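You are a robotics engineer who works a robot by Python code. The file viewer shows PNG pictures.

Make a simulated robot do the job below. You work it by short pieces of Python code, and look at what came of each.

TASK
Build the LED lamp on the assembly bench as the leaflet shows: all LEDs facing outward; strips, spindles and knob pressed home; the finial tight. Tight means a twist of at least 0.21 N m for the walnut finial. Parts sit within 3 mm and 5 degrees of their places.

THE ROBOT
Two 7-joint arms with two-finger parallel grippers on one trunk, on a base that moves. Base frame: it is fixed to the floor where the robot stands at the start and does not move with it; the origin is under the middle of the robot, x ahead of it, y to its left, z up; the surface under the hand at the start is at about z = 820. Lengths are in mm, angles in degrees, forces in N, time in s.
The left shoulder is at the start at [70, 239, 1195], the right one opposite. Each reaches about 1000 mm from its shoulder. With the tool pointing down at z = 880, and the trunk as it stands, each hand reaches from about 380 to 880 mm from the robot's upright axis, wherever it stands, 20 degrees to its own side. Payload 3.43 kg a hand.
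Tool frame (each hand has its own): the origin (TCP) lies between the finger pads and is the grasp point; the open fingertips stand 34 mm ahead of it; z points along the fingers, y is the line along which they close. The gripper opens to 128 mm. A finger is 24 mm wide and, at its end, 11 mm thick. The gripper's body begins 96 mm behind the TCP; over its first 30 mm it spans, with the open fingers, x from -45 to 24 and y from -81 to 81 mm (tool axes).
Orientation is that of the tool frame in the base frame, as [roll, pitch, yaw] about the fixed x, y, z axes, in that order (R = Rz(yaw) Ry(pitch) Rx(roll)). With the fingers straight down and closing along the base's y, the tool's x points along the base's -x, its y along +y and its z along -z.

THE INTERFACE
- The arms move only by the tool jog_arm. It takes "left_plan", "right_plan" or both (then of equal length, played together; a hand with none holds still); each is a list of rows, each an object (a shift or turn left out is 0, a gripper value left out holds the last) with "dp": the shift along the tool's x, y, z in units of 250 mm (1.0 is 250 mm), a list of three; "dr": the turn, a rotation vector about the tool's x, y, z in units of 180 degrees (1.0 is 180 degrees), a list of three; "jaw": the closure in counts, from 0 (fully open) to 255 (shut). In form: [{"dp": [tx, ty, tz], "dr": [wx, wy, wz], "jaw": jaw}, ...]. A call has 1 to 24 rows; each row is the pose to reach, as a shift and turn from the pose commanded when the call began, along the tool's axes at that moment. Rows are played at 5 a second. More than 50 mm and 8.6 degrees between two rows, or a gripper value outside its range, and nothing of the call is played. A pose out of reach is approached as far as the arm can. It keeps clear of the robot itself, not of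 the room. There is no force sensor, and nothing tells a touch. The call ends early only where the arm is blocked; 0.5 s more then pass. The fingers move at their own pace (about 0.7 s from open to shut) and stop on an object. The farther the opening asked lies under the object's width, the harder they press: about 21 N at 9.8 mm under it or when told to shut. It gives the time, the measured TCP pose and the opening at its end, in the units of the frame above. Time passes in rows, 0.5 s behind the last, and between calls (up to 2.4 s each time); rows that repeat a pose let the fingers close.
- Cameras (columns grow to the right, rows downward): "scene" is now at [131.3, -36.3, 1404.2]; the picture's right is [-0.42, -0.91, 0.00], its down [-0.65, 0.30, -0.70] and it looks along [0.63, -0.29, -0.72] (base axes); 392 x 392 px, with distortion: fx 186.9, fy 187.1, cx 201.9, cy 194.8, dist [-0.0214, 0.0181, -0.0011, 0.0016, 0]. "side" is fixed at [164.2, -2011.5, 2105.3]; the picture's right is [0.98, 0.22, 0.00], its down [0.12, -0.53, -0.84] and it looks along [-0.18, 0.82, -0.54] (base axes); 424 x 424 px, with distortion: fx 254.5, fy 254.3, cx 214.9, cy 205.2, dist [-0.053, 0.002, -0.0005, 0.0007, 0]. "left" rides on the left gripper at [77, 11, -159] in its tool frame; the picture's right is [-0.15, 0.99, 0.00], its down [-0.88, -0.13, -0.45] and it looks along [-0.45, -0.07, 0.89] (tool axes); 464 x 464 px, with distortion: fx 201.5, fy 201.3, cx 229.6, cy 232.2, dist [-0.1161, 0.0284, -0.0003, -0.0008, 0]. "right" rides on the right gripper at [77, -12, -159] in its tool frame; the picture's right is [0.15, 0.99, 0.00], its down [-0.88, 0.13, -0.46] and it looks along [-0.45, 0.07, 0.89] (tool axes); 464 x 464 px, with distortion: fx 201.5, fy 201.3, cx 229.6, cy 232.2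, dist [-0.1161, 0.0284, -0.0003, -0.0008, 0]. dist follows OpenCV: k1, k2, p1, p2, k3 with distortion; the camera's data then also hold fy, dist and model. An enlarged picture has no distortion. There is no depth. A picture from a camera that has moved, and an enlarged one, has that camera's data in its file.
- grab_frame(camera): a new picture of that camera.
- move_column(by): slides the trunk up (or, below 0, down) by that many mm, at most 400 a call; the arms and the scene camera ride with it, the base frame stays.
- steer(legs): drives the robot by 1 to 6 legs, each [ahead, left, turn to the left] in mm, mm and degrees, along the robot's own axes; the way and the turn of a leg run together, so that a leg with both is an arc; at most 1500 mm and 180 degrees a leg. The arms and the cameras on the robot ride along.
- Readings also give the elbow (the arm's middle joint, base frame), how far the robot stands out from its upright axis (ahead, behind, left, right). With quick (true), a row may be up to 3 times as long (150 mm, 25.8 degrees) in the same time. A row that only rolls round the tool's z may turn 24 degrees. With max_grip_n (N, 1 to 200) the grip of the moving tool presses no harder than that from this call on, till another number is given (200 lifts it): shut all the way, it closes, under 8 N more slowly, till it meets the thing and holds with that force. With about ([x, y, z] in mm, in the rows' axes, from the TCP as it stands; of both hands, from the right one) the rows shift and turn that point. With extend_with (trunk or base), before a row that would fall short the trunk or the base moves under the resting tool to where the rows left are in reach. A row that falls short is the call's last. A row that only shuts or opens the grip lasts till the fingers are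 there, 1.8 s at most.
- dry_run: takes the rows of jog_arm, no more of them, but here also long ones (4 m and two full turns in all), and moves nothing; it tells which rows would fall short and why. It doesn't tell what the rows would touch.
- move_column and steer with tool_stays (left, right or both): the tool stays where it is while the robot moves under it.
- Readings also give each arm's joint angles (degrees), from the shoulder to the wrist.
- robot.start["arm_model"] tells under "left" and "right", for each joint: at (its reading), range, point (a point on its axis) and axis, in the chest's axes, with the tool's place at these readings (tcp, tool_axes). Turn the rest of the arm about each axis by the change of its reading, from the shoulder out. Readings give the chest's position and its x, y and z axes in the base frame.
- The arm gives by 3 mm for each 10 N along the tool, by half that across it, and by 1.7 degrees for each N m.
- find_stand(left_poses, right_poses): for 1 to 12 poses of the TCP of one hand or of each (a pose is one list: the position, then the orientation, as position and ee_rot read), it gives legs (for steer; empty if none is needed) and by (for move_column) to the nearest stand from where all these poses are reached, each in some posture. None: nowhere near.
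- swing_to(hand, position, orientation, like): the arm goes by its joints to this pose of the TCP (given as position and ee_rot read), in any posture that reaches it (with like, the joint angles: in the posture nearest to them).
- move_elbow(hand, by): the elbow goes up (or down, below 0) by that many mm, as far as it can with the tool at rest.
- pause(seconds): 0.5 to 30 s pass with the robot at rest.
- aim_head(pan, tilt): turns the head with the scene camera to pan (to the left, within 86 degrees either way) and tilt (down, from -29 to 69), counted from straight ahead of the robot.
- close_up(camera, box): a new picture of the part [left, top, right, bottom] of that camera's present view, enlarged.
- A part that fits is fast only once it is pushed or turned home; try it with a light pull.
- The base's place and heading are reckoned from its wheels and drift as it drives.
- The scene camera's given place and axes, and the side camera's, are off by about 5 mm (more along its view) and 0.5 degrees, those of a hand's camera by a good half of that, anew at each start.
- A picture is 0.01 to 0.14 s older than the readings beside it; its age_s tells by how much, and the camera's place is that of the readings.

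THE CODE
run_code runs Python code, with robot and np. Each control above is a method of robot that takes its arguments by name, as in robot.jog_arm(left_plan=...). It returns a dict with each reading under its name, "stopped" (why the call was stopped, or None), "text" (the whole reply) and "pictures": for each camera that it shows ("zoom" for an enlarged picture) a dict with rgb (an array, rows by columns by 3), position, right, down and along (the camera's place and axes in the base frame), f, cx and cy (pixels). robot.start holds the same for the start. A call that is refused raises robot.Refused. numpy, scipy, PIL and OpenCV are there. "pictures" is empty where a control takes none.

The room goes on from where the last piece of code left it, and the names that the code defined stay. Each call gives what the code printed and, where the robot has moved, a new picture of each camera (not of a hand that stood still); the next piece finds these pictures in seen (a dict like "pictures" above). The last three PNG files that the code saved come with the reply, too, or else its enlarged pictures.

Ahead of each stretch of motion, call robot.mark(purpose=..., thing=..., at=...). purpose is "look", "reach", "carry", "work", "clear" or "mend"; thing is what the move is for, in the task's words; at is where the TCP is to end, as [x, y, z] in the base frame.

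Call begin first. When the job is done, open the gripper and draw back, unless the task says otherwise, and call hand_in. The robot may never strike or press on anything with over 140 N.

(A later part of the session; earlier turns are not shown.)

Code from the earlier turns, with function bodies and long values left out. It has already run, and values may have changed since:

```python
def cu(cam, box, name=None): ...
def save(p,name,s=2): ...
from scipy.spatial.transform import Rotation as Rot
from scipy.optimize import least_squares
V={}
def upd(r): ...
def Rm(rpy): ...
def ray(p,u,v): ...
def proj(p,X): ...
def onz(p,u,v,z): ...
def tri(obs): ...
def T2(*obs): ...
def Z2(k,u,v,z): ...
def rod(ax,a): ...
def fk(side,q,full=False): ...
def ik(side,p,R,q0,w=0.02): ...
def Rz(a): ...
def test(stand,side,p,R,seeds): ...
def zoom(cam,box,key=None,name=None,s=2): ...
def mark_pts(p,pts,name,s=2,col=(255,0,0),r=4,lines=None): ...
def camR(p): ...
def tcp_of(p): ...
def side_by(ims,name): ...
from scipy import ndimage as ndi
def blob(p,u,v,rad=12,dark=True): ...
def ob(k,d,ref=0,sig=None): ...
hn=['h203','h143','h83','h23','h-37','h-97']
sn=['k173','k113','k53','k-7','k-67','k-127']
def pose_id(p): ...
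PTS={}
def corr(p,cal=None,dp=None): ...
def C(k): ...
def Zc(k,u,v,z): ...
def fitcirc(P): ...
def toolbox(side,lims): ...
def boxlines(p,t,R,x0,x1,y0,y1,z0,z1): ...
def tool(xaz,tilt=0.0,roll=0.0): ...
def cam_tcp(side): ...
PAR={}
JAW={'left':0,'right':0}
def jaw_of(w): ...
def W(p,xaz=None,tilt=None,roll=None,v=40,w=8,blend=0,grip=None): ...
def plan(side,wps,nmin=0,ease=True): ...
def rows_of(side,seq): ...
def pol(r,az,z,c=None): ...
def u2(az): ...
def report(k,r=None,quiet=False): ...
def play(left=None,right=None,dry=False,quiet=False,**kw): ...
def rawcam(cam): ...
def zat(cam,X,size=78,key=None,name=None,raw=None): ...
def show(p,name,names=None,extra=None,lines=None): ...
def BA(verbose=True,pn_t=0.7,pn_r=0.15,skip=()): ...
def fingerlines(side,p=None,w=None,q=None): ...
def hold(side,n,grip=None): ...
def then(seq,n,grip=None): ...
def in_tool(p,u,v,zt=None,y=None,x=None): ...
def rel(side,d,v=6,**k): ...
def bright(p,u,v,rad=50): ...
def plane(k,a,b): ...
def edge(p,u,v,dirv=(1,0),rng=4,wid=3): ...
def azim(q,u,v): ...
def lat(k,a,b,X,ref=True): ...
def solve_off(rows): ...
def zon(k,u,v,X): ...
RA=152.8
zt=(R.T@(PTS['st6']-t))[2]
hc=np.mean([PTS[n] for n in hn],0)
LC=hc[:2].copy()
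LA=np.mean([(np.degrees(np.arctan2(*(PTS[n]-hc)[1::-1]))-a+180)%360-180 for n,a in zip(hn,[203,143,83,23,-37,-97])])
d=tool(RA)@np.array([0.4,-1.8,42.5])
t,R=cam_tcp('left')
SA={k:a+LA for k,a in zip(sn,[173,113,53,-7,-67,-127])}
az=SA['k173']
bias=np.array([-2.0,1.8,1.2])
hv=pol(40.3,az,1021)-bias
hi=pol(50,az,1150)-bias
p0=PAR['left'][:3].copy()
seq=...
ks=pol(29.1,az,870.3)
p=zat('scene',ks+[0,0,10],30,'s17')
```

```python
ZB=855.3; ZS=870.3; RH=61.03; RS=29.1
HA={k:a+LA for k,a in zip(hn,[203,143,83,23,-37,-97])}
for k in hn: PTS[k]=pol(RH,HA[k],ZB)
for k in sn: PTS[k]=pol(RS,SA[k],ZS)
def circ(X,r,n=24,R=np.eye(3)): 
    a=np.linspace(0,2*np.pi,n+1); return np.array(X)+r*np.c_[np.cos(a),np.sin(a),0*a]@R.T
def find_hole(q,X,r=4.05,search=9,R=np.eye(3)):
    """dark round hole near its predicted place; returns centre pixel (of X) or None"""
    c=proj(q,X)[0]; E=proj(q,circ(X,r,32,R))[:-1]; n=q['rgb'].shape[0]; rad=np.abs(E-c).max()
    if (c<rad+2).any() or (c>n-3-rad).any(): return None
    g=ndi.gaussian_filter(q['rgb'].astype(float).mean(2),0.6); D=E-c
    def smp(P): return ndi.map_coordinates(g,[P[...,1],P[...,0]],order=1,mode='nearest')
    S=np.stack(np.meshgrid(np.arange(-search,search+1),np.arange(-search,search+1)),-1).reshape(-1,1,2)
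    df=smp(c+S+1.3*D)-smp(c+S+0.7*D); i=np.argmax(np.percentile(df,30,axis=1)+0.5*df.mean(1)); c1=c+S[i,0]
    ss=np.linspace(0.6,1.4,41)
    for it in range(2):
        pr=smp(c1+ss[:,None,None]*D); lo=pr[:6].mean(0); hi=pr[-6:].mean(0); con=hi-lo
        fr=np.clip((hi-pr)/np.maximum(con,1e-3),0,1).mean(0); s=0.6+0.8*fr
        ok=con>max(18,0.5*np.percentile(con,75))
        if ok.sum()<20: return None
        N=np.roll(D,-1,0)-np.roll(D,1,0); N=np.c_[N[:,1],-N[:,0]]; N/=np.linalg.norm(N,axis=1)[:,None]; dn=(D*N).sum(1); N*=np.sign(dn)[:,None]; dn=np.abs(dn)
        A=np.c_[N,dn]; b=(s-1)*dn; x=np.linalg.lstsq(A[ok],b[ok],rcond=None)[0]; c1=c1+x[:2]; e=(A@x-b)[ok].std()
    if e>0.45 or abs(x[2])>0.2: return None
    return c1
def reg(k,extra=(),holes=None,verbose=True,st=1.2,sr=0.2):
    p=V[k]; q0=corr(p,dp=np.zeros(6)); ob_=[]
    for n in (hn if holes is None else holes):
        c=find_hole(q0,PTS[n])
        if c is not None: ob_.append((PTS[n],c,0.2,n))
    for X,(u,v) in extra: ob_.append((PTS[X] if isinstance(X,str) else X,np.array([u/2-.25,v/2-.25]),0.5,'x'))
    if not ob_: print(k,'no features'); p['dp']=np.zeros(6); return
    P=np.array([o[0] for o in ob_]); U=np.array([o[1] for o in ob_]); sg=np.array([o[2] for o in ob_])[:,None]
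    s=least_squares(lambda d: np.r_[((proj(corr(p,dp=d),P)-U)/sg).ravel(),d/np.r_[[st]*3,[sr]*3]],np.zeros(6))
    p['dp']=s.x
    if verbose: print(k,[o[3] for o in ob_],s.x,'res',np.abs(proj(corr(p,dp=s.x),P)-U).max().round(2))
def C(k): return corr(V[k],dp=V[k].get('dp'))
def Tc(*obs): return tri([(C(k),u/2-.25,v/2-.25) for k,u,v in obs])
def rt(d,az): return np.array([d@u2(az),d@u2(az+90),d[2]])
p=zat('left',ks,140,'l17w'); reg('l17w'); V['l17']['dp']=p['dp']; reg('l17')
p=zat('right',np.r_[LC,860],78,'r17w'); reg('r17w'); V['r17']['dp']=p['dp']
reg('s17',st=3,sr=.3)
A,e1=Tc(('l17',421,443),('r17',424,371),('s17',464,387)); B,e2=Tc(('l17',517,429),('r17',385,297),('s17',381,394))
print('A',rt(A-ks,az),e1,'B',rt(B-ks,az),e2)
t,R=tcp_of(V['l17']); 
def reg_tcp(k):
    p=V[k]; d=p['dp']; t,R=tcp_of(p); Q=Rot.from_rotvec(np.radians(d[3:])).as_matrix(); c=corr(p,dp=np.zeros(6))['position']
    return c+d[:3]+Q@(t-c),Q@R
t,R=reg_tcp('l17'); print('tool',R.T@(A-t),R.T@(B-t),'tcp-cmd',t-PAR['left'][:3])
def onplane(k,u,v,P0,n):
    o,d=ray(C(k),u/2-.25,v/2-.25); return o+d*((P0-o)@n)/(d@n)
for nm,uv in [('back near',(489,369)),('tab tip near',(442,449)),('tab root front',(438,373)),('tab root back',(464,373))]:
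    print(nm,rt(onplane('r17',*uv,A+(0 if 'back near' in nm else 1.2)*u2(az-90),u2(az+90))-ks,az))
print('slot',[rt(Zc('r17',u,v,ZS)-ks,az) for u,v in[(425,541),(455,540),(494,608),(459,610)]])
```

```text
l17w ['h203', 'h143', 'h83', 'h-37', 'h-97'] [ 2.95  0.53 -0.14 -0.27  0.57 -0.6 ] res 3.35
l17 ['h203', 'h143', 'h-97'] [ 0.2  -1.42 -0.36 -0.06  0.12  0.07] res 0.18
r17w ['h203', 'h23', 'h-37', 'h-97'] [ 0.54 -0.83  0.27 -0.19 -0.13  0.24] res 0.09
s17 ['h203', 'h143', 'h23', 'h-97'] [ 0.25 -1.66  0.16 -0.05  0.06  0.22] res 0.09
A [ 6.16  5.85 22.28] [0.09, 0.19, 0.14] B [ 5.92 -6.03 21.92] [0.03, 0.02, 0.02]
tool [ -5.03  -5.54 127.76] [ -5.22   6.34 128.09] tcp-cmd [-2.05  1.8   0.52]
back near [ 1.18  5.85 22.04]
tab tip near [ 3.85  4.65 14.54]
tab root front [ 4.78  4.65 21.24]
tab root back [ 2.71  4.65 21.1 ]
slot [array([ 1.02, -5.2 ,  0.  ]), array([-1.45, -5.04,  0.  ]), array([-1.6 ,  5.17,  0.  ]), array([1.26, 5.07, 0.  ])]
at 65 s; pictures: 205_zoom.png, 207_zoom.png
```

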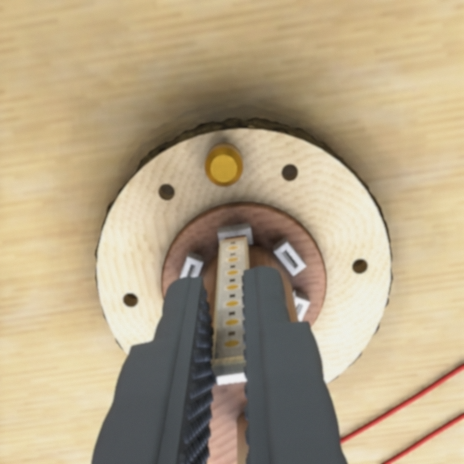

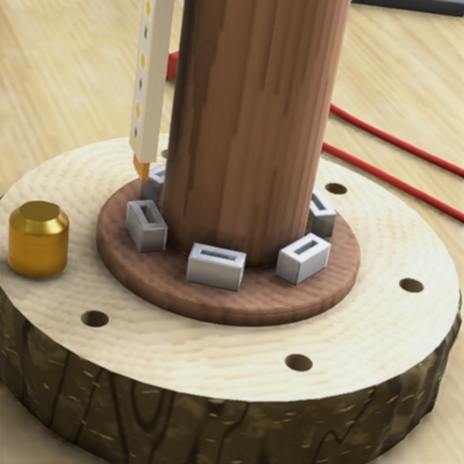

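```python
def leds(p):
    im=ndi.gaussian_filter(p['rgb'].astype(float),(0.7,0.7,0)); y=(im[...,0]-im[...,2])/(im[...,0]+im[...,2]+10)
    return y
def led_at(p,u,v,rx=20,ry=9):
    y=leds(p); x0,y0=int(round(u)),int(round(v))
    w=y[y0-ry:y0+ry+1,x0-rx:x0+rx+1]
    c=ndi.uniform_filter(w,(3,9)); c[:,:rx-9]=-1; c[:,rx+10:]=-1; c[:2]=-1; c[-2:]=-1; iy,ix=np.unravel_index(np.argmax(c),c.shape)
    bg=np.percentile(w,30); th=bg+0.5*(c[iy,ix]-bg); lab,n=ndi.label(w>th); m=lab==lab[iy,ix]; m=ndi.binary_dilation(m)
    wt=np.clip((w-bg)/(c[iy,ix]-bg)-0.25,0,.5)*m; yy,xx=np.mgrid[:w.shape[0],:w.shape[1]]
    return (xx*wt).sum()/wt.sum()+x0-rx,(yy*wt).sum()/wt.sum()+y0-ry
Lp=[led_at(V['l17'],u/2,v/2) for u,v in[(467,469),(467,512),(466,560),(465,614),(465,674),(464,743),(463,822)]]
Sp=[led_at(V['s17'],u/2,v/2,14,9) for u,v in[(439,338),(460,276),(481,211),(501,143)]]
print(np.array(Lp)*2+.5)
t,R=reg_tcp('l17')
for i in range(4):
    o=[(C('l17'),*Lp[i]),(C('s17'),*Sp[i])]+([(C('r17'),418/2-.25,169/2-.25)] if i==0 else [])
    X,e=tri(o); print(i,rt(X-ks,az),e,R.T@(X-t))
for i,(u,v) in enumerate(Lp):
    f=lambda z: in_tool(V['l17'],u*2+.5,v*2+.5,z)
    zs=np.linspace(0,140,1401); xs=np.array([f(z)[0] for z in(0,140)]); xx=np.interp(zs,[0,140],xs); face=-6.6+0.4+(zs-4)*1.5/124
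    j=np.argmin(abs(xx-face)); print(i,f(zs[j]))
```

```text
[[467.72 468.7 ]
 [467.05 511.93]
 [466.05 559.79]
 [465.57 613.35]
 [464.49 673.89]
 [463.36 742.67]
 [462.44 821.34]]
0 [ 6.2  -0.06 35.98] [0.04, 0.03, 0.07] [ -4.97   0.34 114.04]
1 [ 6.06 -0.02 51.68] [0.02, 0.02] [-5.13  0.27 98.34]
2 [ 5.93  0.02 67.3 ] [0.0, 0.0] [-5.26  0.19 82.72]
3 [ 5.89  0.01 83.12] [0.01, 0.01] [-5.31  0.16 66.9 ]
0 [ -4.88   0.36 113.6 ]
1 [-5.06  0.29 98.1 ]
2 [-5.25  0.19 82.7 ]
3 [-5.43  0.15 67.2 ]
4 [-5.62  0.06 51.7 ]
5 [-5.83 -0.02 36.2 ]
6 [-6.   -0.07 20.6 ]
at 65 s; pictures: none, as the robot has not moved
```

```python
def tool(xaz,tilt=0.0,roll=0.0,side=0.0):
    return Rz(xaz-180)@np.diag([-1.,1,-1])@rod([0,1,0],-tilt)@rod([0,0,1],roll)@rod([1,0,0],side)
for s_ in PAR: PAR[s_]=np.r_[PAR[s_][:6],0.]
def W(p,xaz=None,tilt=None,roll=None,side=None,v=40,w=8,blend=0,grip=None): return dict(p=p,a=(xaz,tilt,roll,side),v=v,w=w,blend=blend,grip=grip)
def plan(side,wps,nmin=0,ease=True):
    Q=[PAR[side].copy()]; T=[0.]; J=[JAW[side]]
    for k in wps:
        q=Q[-1].copy()
        if k['p'] is not None: q[:3]=k['p']
        for i in range(4):
            if k['a'][i] is not None: q[3+i]=k['a'][i]
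        d=np.linalg.norm(q[:3]-Q[-1][:3]); a=np.linalg.norm(q[3:]-Q[-1][3:])
        T.append(T[-1]+max(d/k['v'],a/k['w'],1e-3)); Q.append(q); J.append(J[-1] if k['grip'] is None else jaw_of(k['grip']))
    Q=np.array(Q); T=np.array(T)
    def at(t):
        q=np.array([np.interp(t,T,Q[:,i]) for i in range(7)])
        for j in range(1,len(T)-1):
            b=min(wps[j-1]['blend'],(T[j]-T[j-1])*.5,(T[j+1]-T[j])*.5)
            if b>0 and abs(t-T[j])<b:
                dv=(Q[j+1]-Q[j])/(T[j+1]-T[j])-(Q[j]-Q[j-1])/(T[j]-T[j-1]); q=q+dv*(b-abs(t-T[j]))**2/(4*b)
        return q
    L=T[-1]; ta=min(2.,L) if ease else 0.
    n=max(int(np.ceil(L+ta-1e-6)),nmin,1); sc=(L+ta)/n
    def s(u):
        u=u*sc
        if ta==0: return u
        if u<ta: return u*u/(2*ta)
        if u>L: return L-(L+ta-u)**2/(2*ta)
        return u-ta/2
    return [(at(s(i)),float(np.interp(s(i),T,J))) for i in range(1,n+1)]
def toolcam(p):
    q=corr(p,dp=np.zeros(6)); t,R=tcp_of(p); q=dict(q)
    q['position']=R.T@(q['position']-t)
    for a in('right','down','along'): q[a]=R.T@q[a]
    return q
PITCH=15.62
def led_pts(x,pitch=None):
    d=13.9+(pitch or PITCH)*np.arange(7); return np.c_[x[0]+2.7+x[3]*d,x[1]+x[4]*d,x[2]-d]
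q=toolcam(V['l17'])
s=least_squares(lambda x: np.r_[((proj(q,led_pts(x,x[5]))-np.array(Lp))/0.15).ravel(),(x[2]-127.95)/.05],[-7.6,.4,128,0,0,15.6]); print(np.round(s.x,4),np.round(s.x[3:5]*1000,2),s.fun)
PITCH=float(s.x[5])
def strip_fit(k,z0=127.95,sz=0.4):
    p=V[k]; q=toolcam(p); y=ndi.uniform_filter(leds(p),(3,9)); best=None
    for x0 in np.arange(-12,-3,.25):
        for sx in np.arange(-.035,.035,.002):
            U=proj(q,led_pts([x0,.3,z0,sx,-.004])); sc=np.sort(ndi.map_coordinates(y,[U[:,1],U[:,0]],order=1))[:6].sum()
            if best is None or sc>best[0]: best=(sc,[x0,.3,z0,sx,-.004])
    U=np.array([led_at(p,*u) for u in proj(q,led_pts(best[1]))])
    s=least_squares(lambda x: np.r_[((proj(q,led_pts(x))-U)/0.2).ravel(),(x[2]-z0)/sz],best[1],loss='soft_l1')
    x=s.x; print('strip bottom',x[:3],'lean(deg)',np.degrees(x[3:5]),'res',np.abs(s.fun[:-1]*.2).max().round(2))
    return x
def strip_state(k,x,az):
    t,R=reg_tcp(k); b=t+R@x[:3]; ax=R@np.array([x[3],x[4],-1.]); ax/=np.linalg.norm(ax); tip=b-7.3*ax
    off=rt(tip-pol(RS,az,ZS),az); lean=np.degrees(rt(ax,az)[:2]); yaw=(np.degrees(np.arctan2(R[1,0],R[0,0]))-az+180)%360-180
    print('tip offset (rad,tan,z)',off,'lean',lean,'yaw',round(yaw,2)); return tip,ax,off,yaw
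def fix_pose(side,pt_tool,d,rot):
    """new PAR such that the tool point pt_tool shifts by d (world) and the tool turns by the small world rotation vector rot (rad)"""
    q=PAR[side].copy(); R0=tool(*q[3:]); R1=Rot.from_rotvec(rot).as_matrix()@R0
    free=[3,4,6] if abs(q[4])<45 else [3,4,5]
    def f(a):
        qq=q.copy(); qq[free]=a; return Rot.from_matrix(tool(*qq[3:])@R1.T).as_rotvec()
    q[free]=least_squares(f,q[free]).x
    q[:3]=PAR[side][:3]+R0@pt_tool+d-tool(*q[3:])@pt_tool; return q
def WQ(q,**k): return W(q[:3],*q[3:],**k)
def strip_align(k,x,az,gap=3.0,rad=-0.15,level=True):
    tip,ax,off,yaw=strip_state(k,x,az)
    d=pol(RS+rad,az,ZS+gap)-tip; rot=(np.cross(ax,[0,0,1.])+np.array([0,0,-np.radians(yaw)])) if level else np.zeros(3)
    return fix_pose('left',x[:3]+[0,0,7.3],d,rot)
x=strip_fit('l17'); q=strip_align('l17',x,az); print(q-PAR['left'])
r=play(left=plan('left',[WQ(q,v=6)]))
p=zat('left',ks+[0,0,15],78,'l18'); reg('l18'); x=strip_fit('l18'); strip_state('l18',x,az); save(p,'a.png')
p=zat('right',ks+[0,0,10],40,'r18','b.png')
```

```text
[ -7.62   0.39 127.95  -0.01  -0.    15.67] [-7.54 -3.9 ] [-0.27  0.2  -0.2  -0.32  0.71 -0.1  -0.41  0.25  0.16  0.09  0.46 -0.16 -0.44  0.03  0.  ]
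strip bottom [ -7.62   0.38 127.95] lean(deg) [-0.43 -0.22] res 0.1
tip offset (rad,tan,z) [ 3.6  -0.07 14.78] lean [-0.39  0.09] yaw -0.23
[  2.81  -0.27 -11.83   0.23   0.39   0.     0.09]
left t 65.7 cmd [ 442.17 -536.46 1007.97  172.49    0.39    0.      0.09] cam-cmd [-2.36  3.42  1.62] [ 0.17 -0.08 -0.16] read-cmd [-1.97  2.66  1.43] [ 0.28 -0.15 -0.29] grip 11.0 q [91.7, 8.4, -97.7, 100.3, -90.2, 82.5, -70.7]
l18 ['h203', 'h143', 'h-97'] [ 0.33 -1.57 -0.22 -0.06  0.12  0.11] res 0.2
strip bottom [ -7.62   0.34 127.96] lean(deg) [-0.44 -0.2 ] res 0.15
tip offset (rad,tan,z) [ 0.33 -0.55  3.73] lean [-0.1   0.21] yaw 0.18
at 66 s; pictures: scene, left, side, a.png, b.png
```

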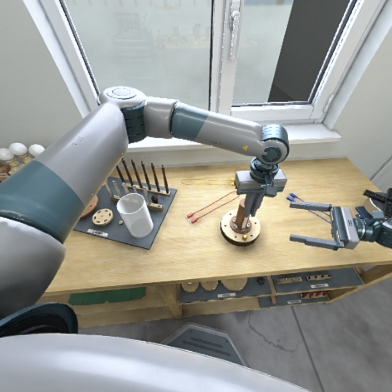

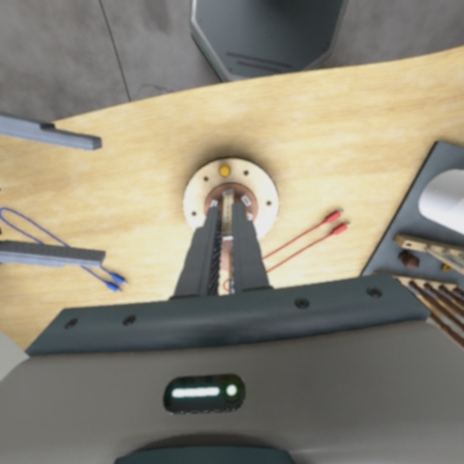

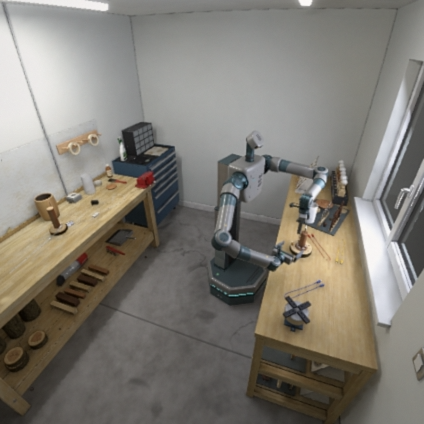

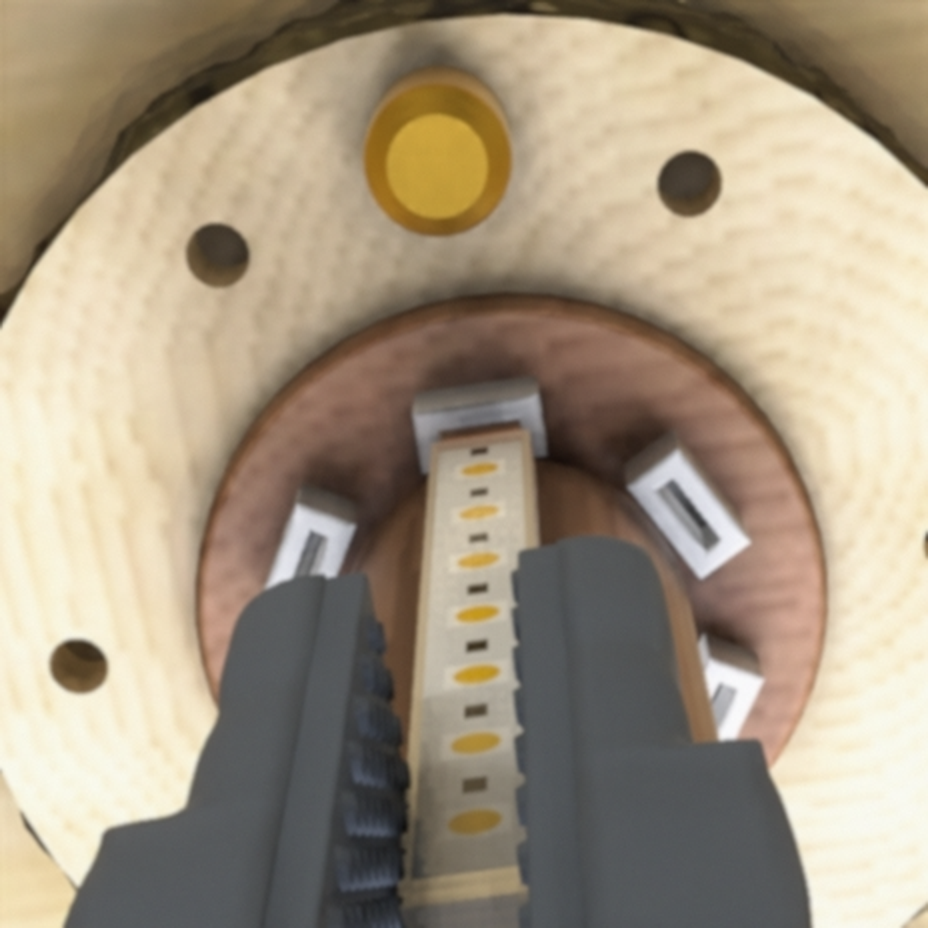

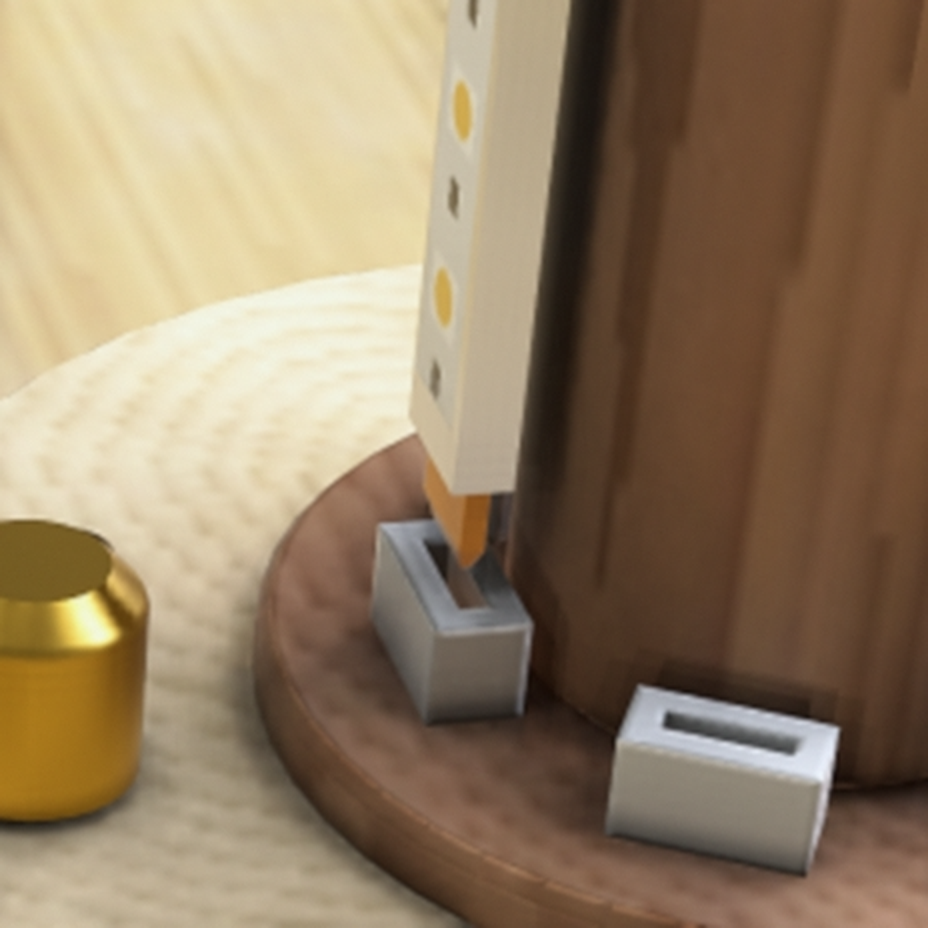

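```python
p=zat('left',ks+[0,0,15],78,'l18'); reg('l18'); x=strip_fit('l18')
q=strip_align('l18',x,az,gap=1.0,level=False); q2=q.copy(); q2[2]-=7.5
robot.mark(purpose="work", thing="LED strip 1", at=q2[:3].tolist())
r=play(left=then(plan('left',[WQ(q,v=2),WQ(q2,v=3)]),1))
p=zat('left',ks+[0,0,15],78,'l19'); reg('l19'); x=strip_fit('l19'); strip_state('l19',x,az); save(p,'a.png')
p=zat('right',ks+[0,0,10],40,'r19','b.png')
```

```text
l18 ['h203', 'h143', 'h-97'] [ 0.32 -1.57 -0.22 -0.06  0.12  0.11] res 0.2
strip bottom [ -7.62   0.35 127.96] lean(deg) [-0.44 -0.2 ] res 0.13
tip offset (rad,tan,z) [ 0.33 -0.55  3.73] lean [-0.1   0.21] yaw 0.18
left t 67.3 cmd [ 442.57 -537.07  997.74  172.49    0.39    0.      0.09] cam-cmd [-1.31  2.89  1.13] [ 0.11  0.03 -0.  ] read-cmd [-2.77  3.07  1.26] [0.22 0.17 0.01] grip 11.0 q [90.9, 8.3, -98.3, 99.9, -91.0, 81.9, -70.9]
l19 ['h203', 'h143', 'h-97'] [-0.33 -0.93  0.01  0.01  0.14 -0.02] res 0.16
strip bottom [ -7.6    0.19 127.95] lean(deg) [-0.44 -0.11] res 0.06
tip offset (rad,tan,z) [-0.09  0.03 -6.83] lean [-0.23  0.12] yaw 0.21
at 67 s; pictures: scene, left, side, a.png, b.png
```

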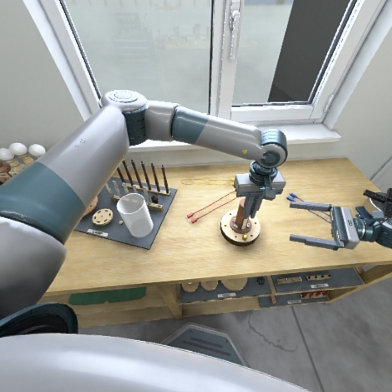

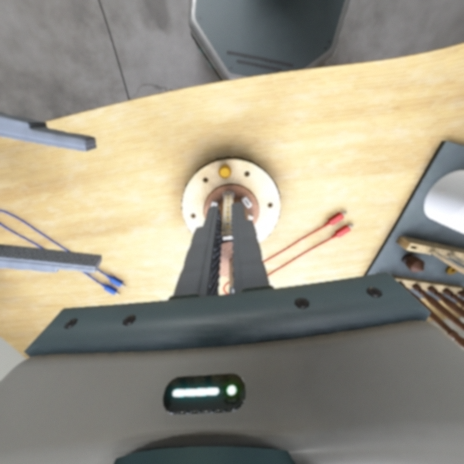

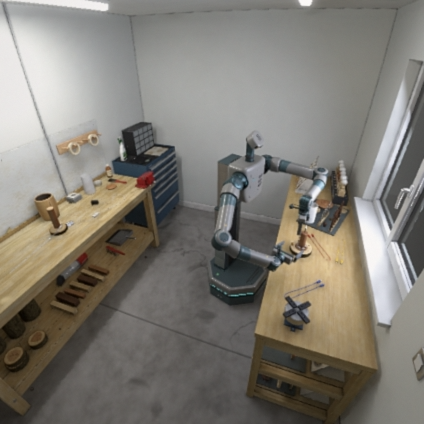

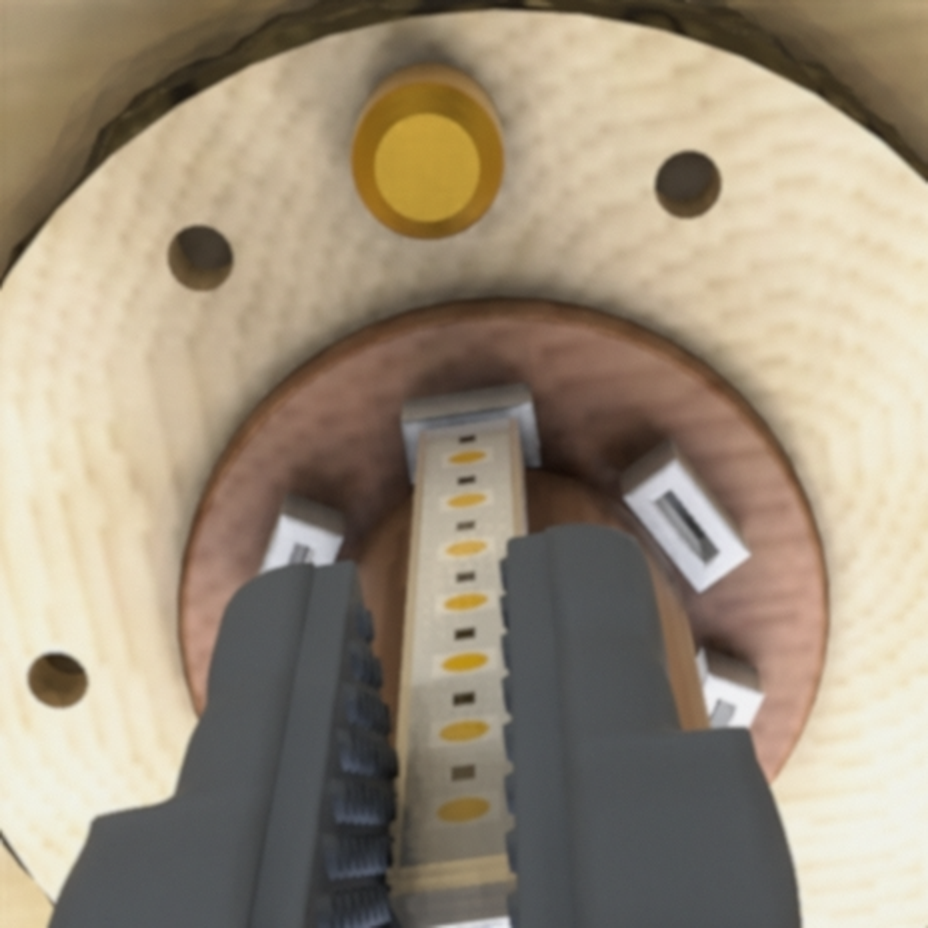

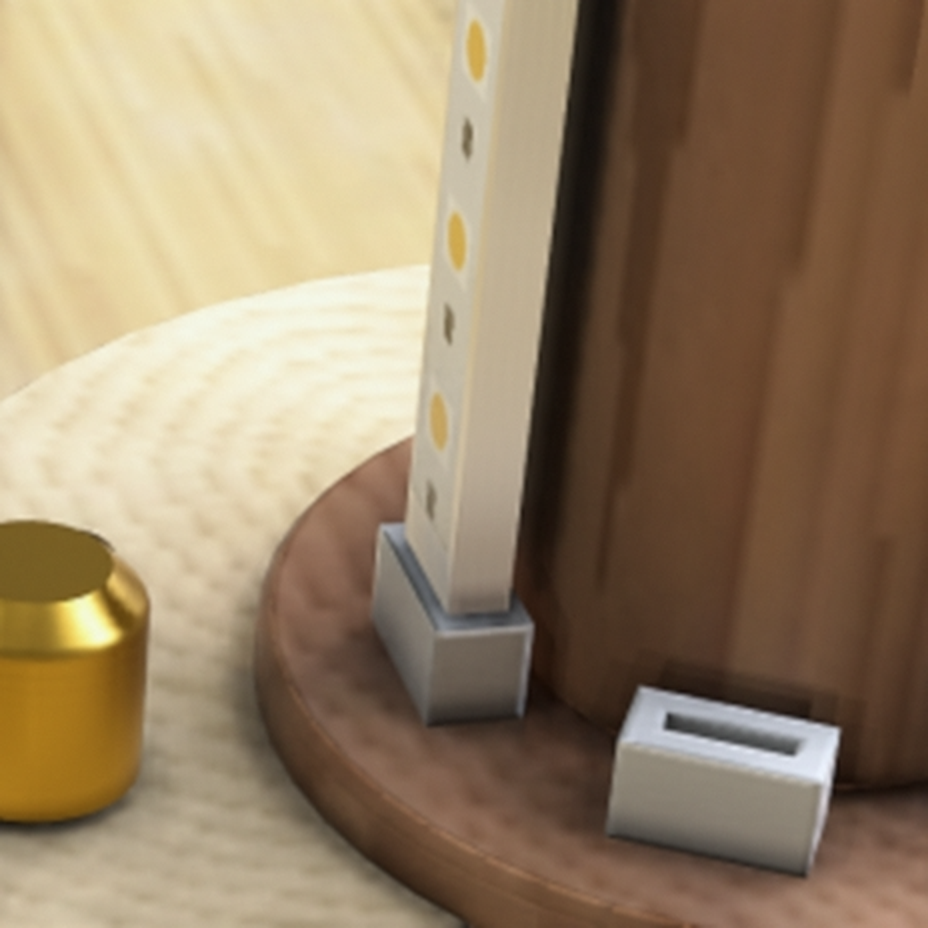

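```python
r=play(left=then(rel('left',[0,0,-6.5],v=3),1))
p=zat('left',ks+[0,0,15],78,'l20'); reg('l20'); x=strip_fit('l20',sz=1.5); strip_state('l20',x,az); save(p,'a.png')
p=zat('right',ks+[0,0,10],40,'r20','b.png')
```

```text
left t 68.6 cmd [ 442.57 -537.07  991.24  172.49    0.39    0.      0.09] cam-cmd [-2.19  1.49  8.25] [ 0.22 -0.01 -0.01] read-cmd [-2.87  2.67  7.66] [ 0.39 -0.06 -0.09] grip 11.0 q [90.7, 8.1, -98.3, 99.5, -91.1, 82.0, -71.1]
l20 ['h203', 'h143', 'h-97'] [ 0.19 -0.3  -0.56  0.06  0.08  0.04] res 0.08
strip bottom [ -7.5    0.42 128.  ] lean(deg) [-0.51 -0.22] res 0.08
tip offset (rad,tan,z) [-0.07 -0.03 -6.76] lean [-0.22  0.4 ] yaw 0.26
at 69 s; pictures: scene, side, a.png, b.png
```

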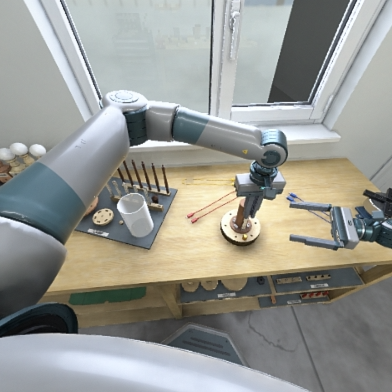

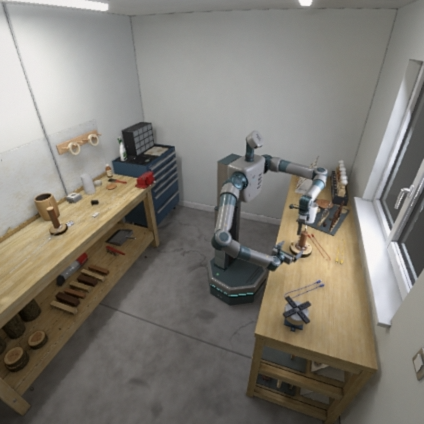

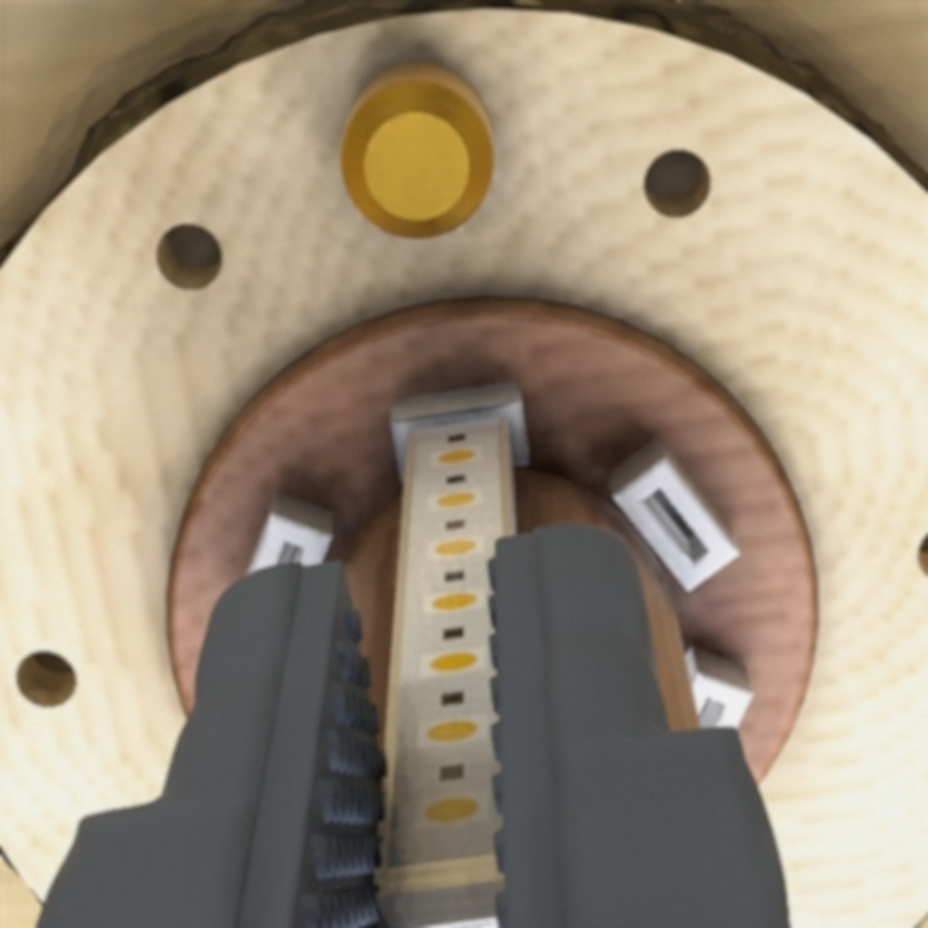

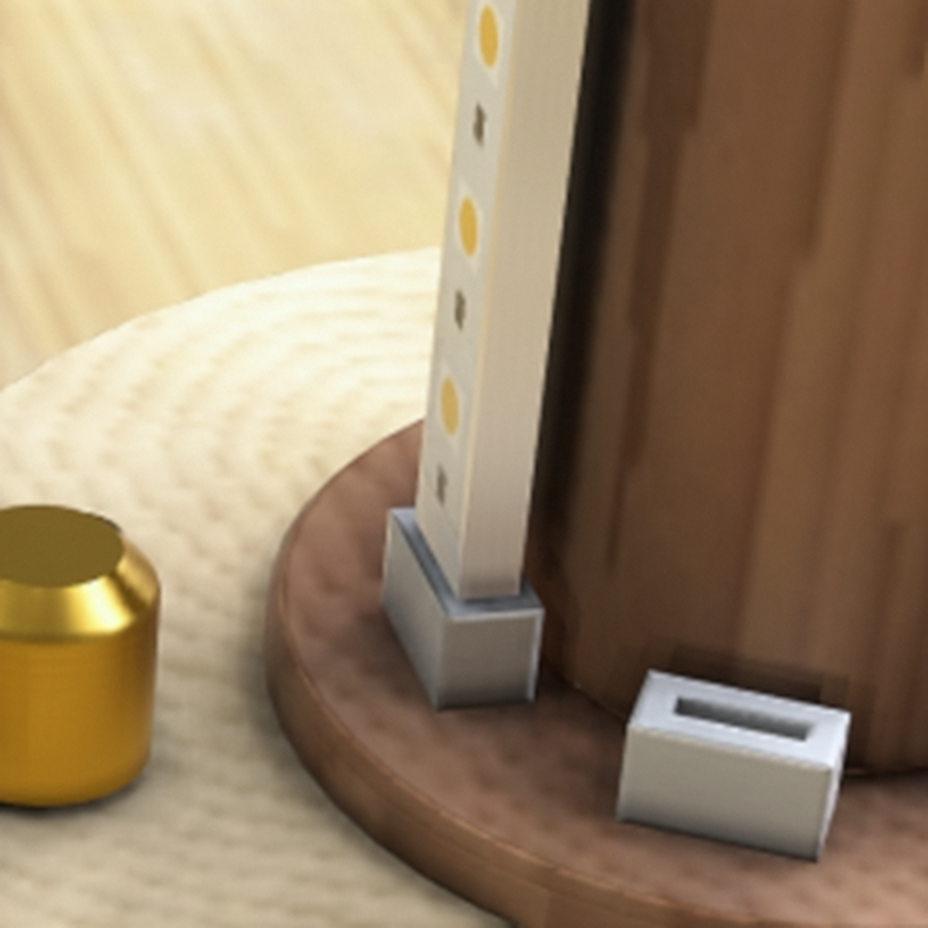

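```python
r=play(left=then(rel('left',[0,0,7.7],v=4),1))
p=zat('left',ks+[0,0,15],78,'l21'); reg('l21'); x=strip_fit('l21',sz=1.5); strip_state('l21',x,az)
p=zat('right',ks+[0,0,10],40,'r21','b.png')
```

```text
left t 69.7 cmd [ 442.57 -537.07  998.94  172.49    0.39    0.      0.09] cam-cmd [-1.61  2.2  -0.44] [0.18 0.14 0.02] read-cmd [-2.37  2.77  0.06] [ 0.22  0.17 -0.19] grip 11.0 q [90.8, 8.3, -98.2, 99.8, -91.0, 82.0, -70.9]
l21 ['h203', 'h143', 'h-97'] [ 0.   -0.55  0.31  0.01  0.05  0.  ] res 0.11
strip bottom [ -7.33   0.32 127.93] lean(deg) [-0.58 -0.18] res 0.06
tip offset (rad,tan,z) [-0.06  0.   -6.77] lean [-0.4   0.24] yaw 0.25
at 70 s; pictures: scene, side, b.png
```

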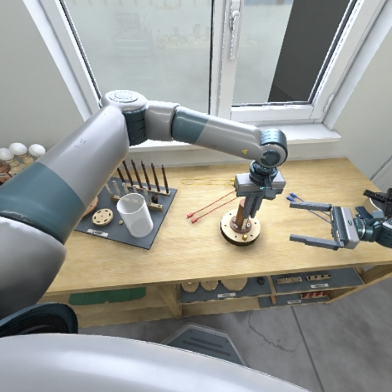

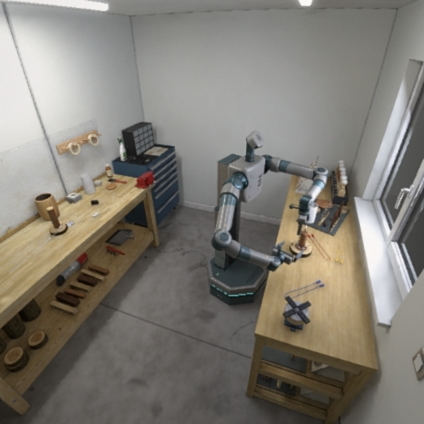

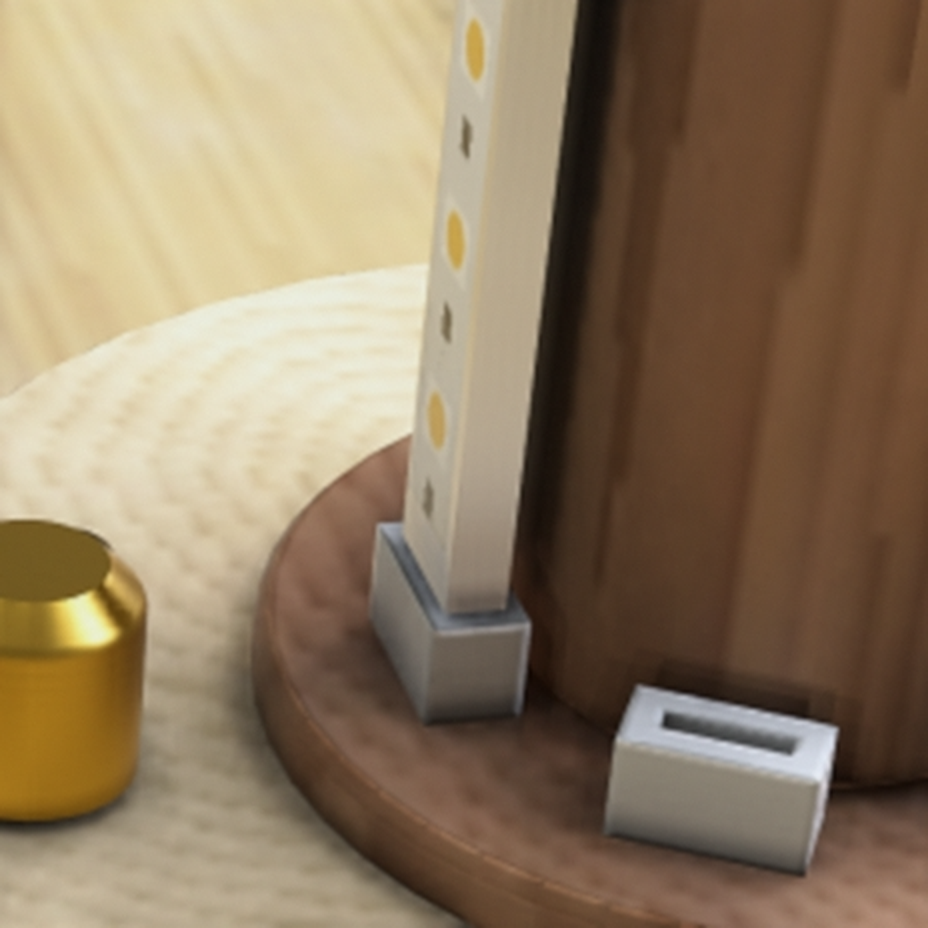

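```python
BR=np.array([-1.6,2.0,1.2]); BL=np.array([-2.0,2.0,0.8])
def goto_strip(n,prev,name):
    st=PTS[n]; hv=np.r_[st[:2],963.2+46]+9*u2(RA)-BR; hv[2]=1008
    robot.mark(purpose="clear", thing=prev, at=(PAR['left'][:3]+[0,0,100]).tolist())
    play(left=hold('left',1,24),quiet=True)
    robot.mark(purpose="reach", thing=name, at=(hv-[0,0,42]).tolist())
    p0=PAR['left'][:3].copy(); out=1.0*u2(PAR['left'][3])
    seq=plan('left',[W(p0+out+[0,0,45],v=25,blend=1),W(np.r_[(p0+out)[:2],1105],v=40,blend=1.2),W(np.r_[hv[:2],1075],RA,0,0,0,v=44,w=8.3,blend=1.5,grip=26),W(hv,v=28)])
    r=play(left=seq)
    return meas_strip(n)
def meas_strip(n):
    p=zat('left',PTS[n],78,'ls'); t,R=tcp_of(p); q=toolcam(p)
    u,v=proj(q,[-9,0,46.4])[0]; g=ndi.uniform_filter(p['rgb'].astype(float).min(2),(7,31))
    x0,y0=int(u),int(v); w=g[y0-22:y0+23,x0-22:x0+23]; iy,ix=np.unravel_index(np.argmax(w),w.shape)
    uu,vv=blob(p,x0-22+ix,y0-22+iy,34,dark=False); X=in_tool(p,uu*2+.5,vv*2+.5,46.4); print('strip top in tool',X)
    mark_pts(p,[(uu,vv)],'a.png'); return X
X=goto_strip('st5','LED strip 1','LED strip 2')
p=zat('right',np.r_[LC,930],150,'r22','b.png')
```

```text
left t 75.2 cmd [ 654.21 -188.97 1008.    152.8     0.      0.      0.  ] cam-cmd [-0.46 -0.02  1.81] [-0.01  0.18 -0.09] read-cmd [-1.31 -0.03  0.3 ] [ 0.18  0.13 -0.  ] grip 26.3 q [89.6, 56.3, -96.2, 107.2, -92.1, 83.8, -131.2]
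strip top in tool [-8.1   0.18 46.4 ]
at 75 s; pictures: scene, left, side, a.png, b.png
```

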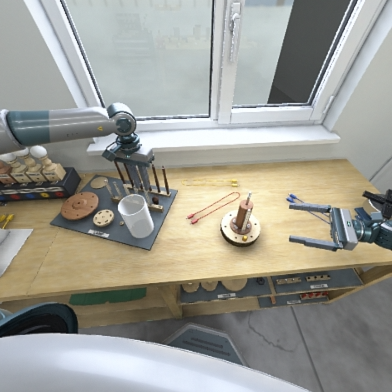

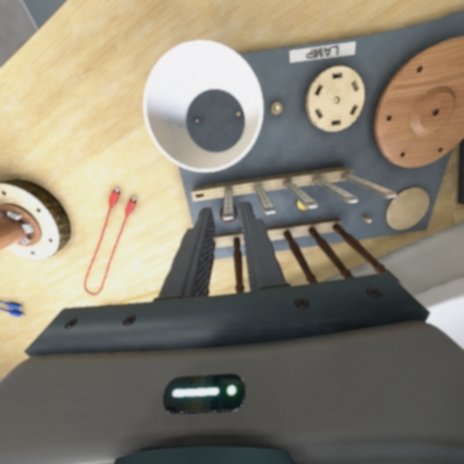

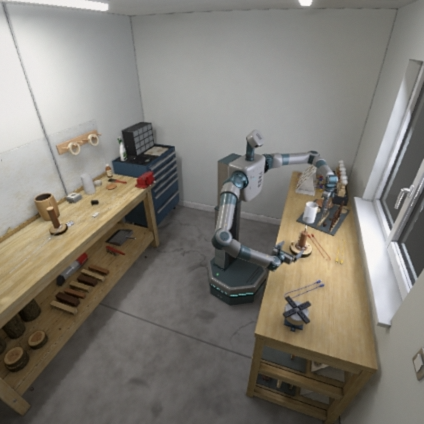

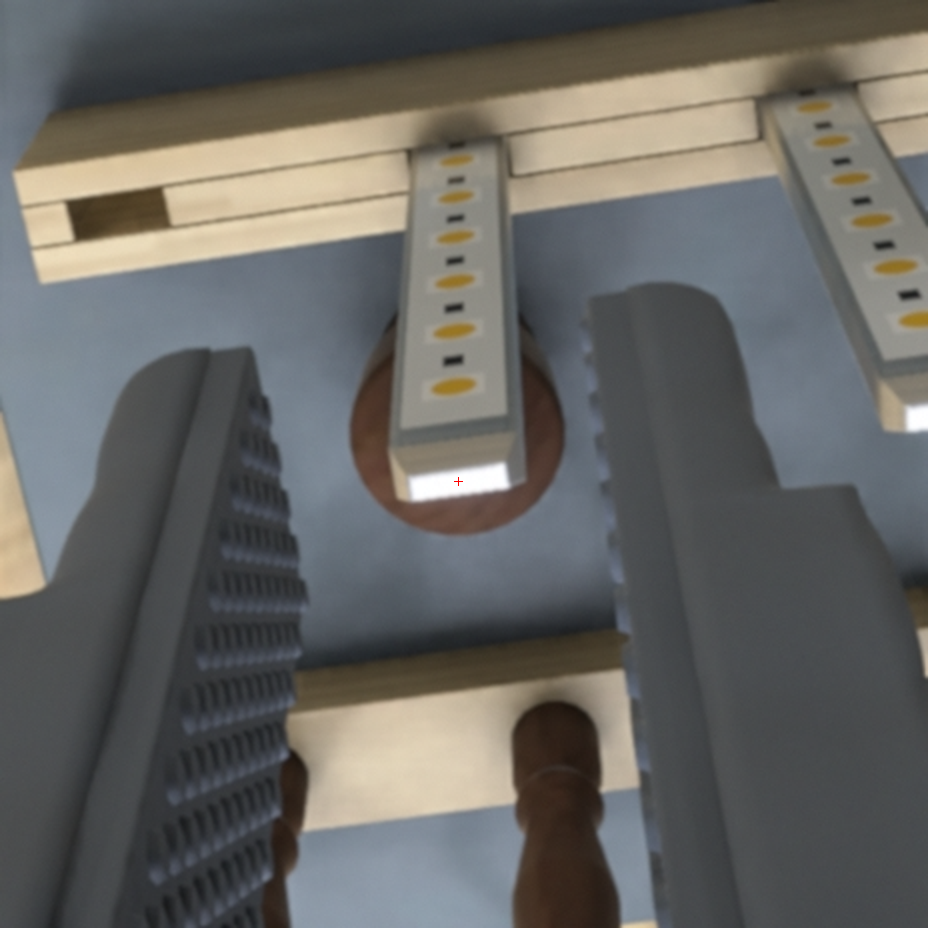

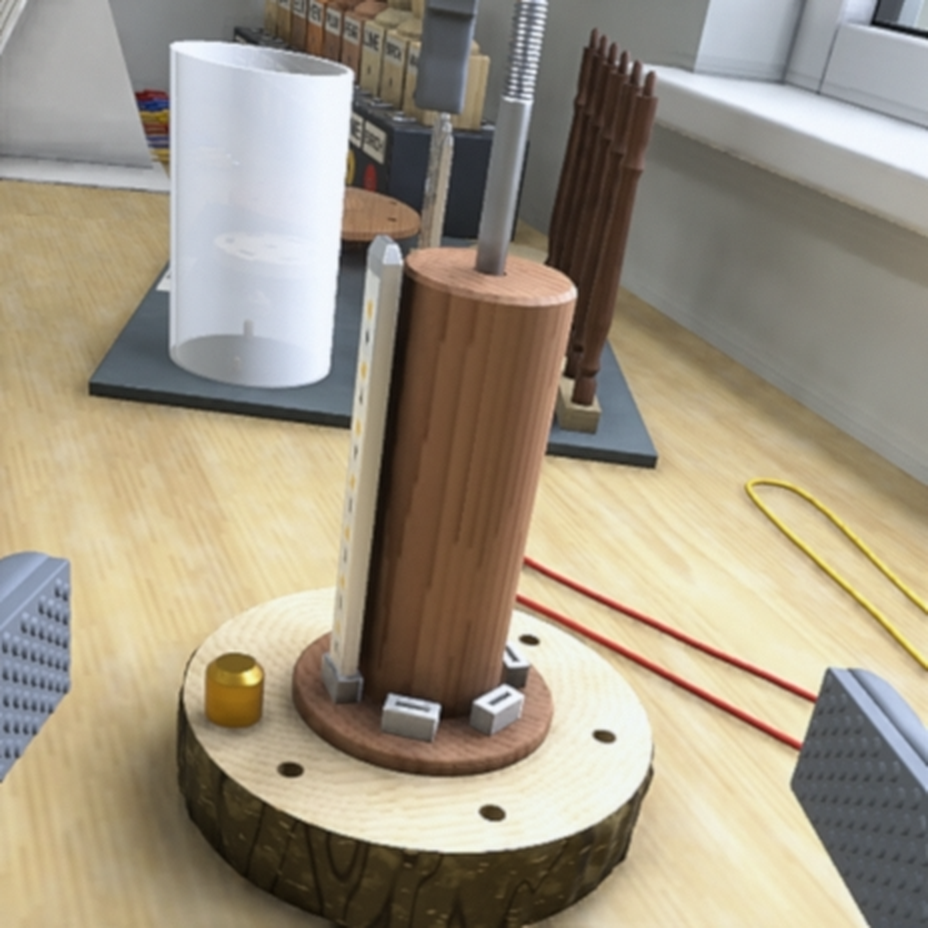

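```python
def grip_carry(X,az,name,via=()):
    d=tool(RA)@np.array([X[0]+8.7,X[1],42.5]); p0=PAR['left'][:3].copy()
    robot.mark(purpose="reach", thing=name, at=(p0+d).tolist())
    r=play(left=then(plan('left',[W(p0+[d[0],d[1],-12],v=12,blend=.5),W(p0+d,v=15)]),1,0),quiet=True)
    print('grip',r['left_grip_width']); assert 10<r['left_grip_width']<12.5
    robot.mark(purpose="carry", thing=name, at=pol(37,az,998).tolist())
    p0=PAR['left'][:3].copy(); hv=pol(RS+7.7+1.5,az,ZS+7+135.3)-BL
    wp=[W(p0+[0,0,40],v=22,blend=.8),W([p0[0],p0[1],1150],RA+np.clip(az-RA,-20,20),v=42,w=8.3,blend=1.2)]+list(via)+[W(pol(48,az,1150)-BL,az,v=45,w=8.3,blend=1.2),W(pol(43,az,1045)-BL,v=35,blend=1),W(hv,v=14)]
    r=play(left=plan('left',wp))
    return look_strip(az)
def look_strip(az,right=True,z0=127.95,sz=0.4):
    ks=pol(RS,az,ZS); p=zat('left',ks+[0,0,15]+4*u2(az),80,'lk'); reg('lk'); x=strip_fit('lk',z0,sz); o=strip_state('lk',x,az); show(p,'a.png',hn)
    if right: zat('right',ks+[0,0,10],40,'rk','b.png')
    return x,o[2]
az=SA['k113']
x,off=grip_carry(X,az,'LED strip 2')
p=zat('scene',pol(RS,az,ZS+10),30,'sk','c.png')
```

```text
grip 10.9
left t 82.5 cmd [ 464.78 -506.37 1011.8   112.26    0.      0.      0.  ] cam-cmd [-1.31  2.07  1.45] [ 0.15 -0.13 -0.28] read-cmd [-1.88  2.87  0.3 ] [ 0.17 -0.15 -0.26] grip 10.9 q [90.5, 13.2, -96.7, 102.6, -91.3, 83.7, -133.4]
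lk ['h203', 'h143', 'h83'] [-0.89 -1.56 -0.74 -0.05  0.11  0.07] res 0.15
strip bottom [ -8.35   0.24 128.  ] lean(deg) [ 0.07 -0.14] res 0.1
tip offset (rad,tan,z) [-0.27  0.62  6.93] lean [-0.01  0.19] yaw -0.21
at 83 s; pictures: scene, left, side, a.png, b.png, c.png
```

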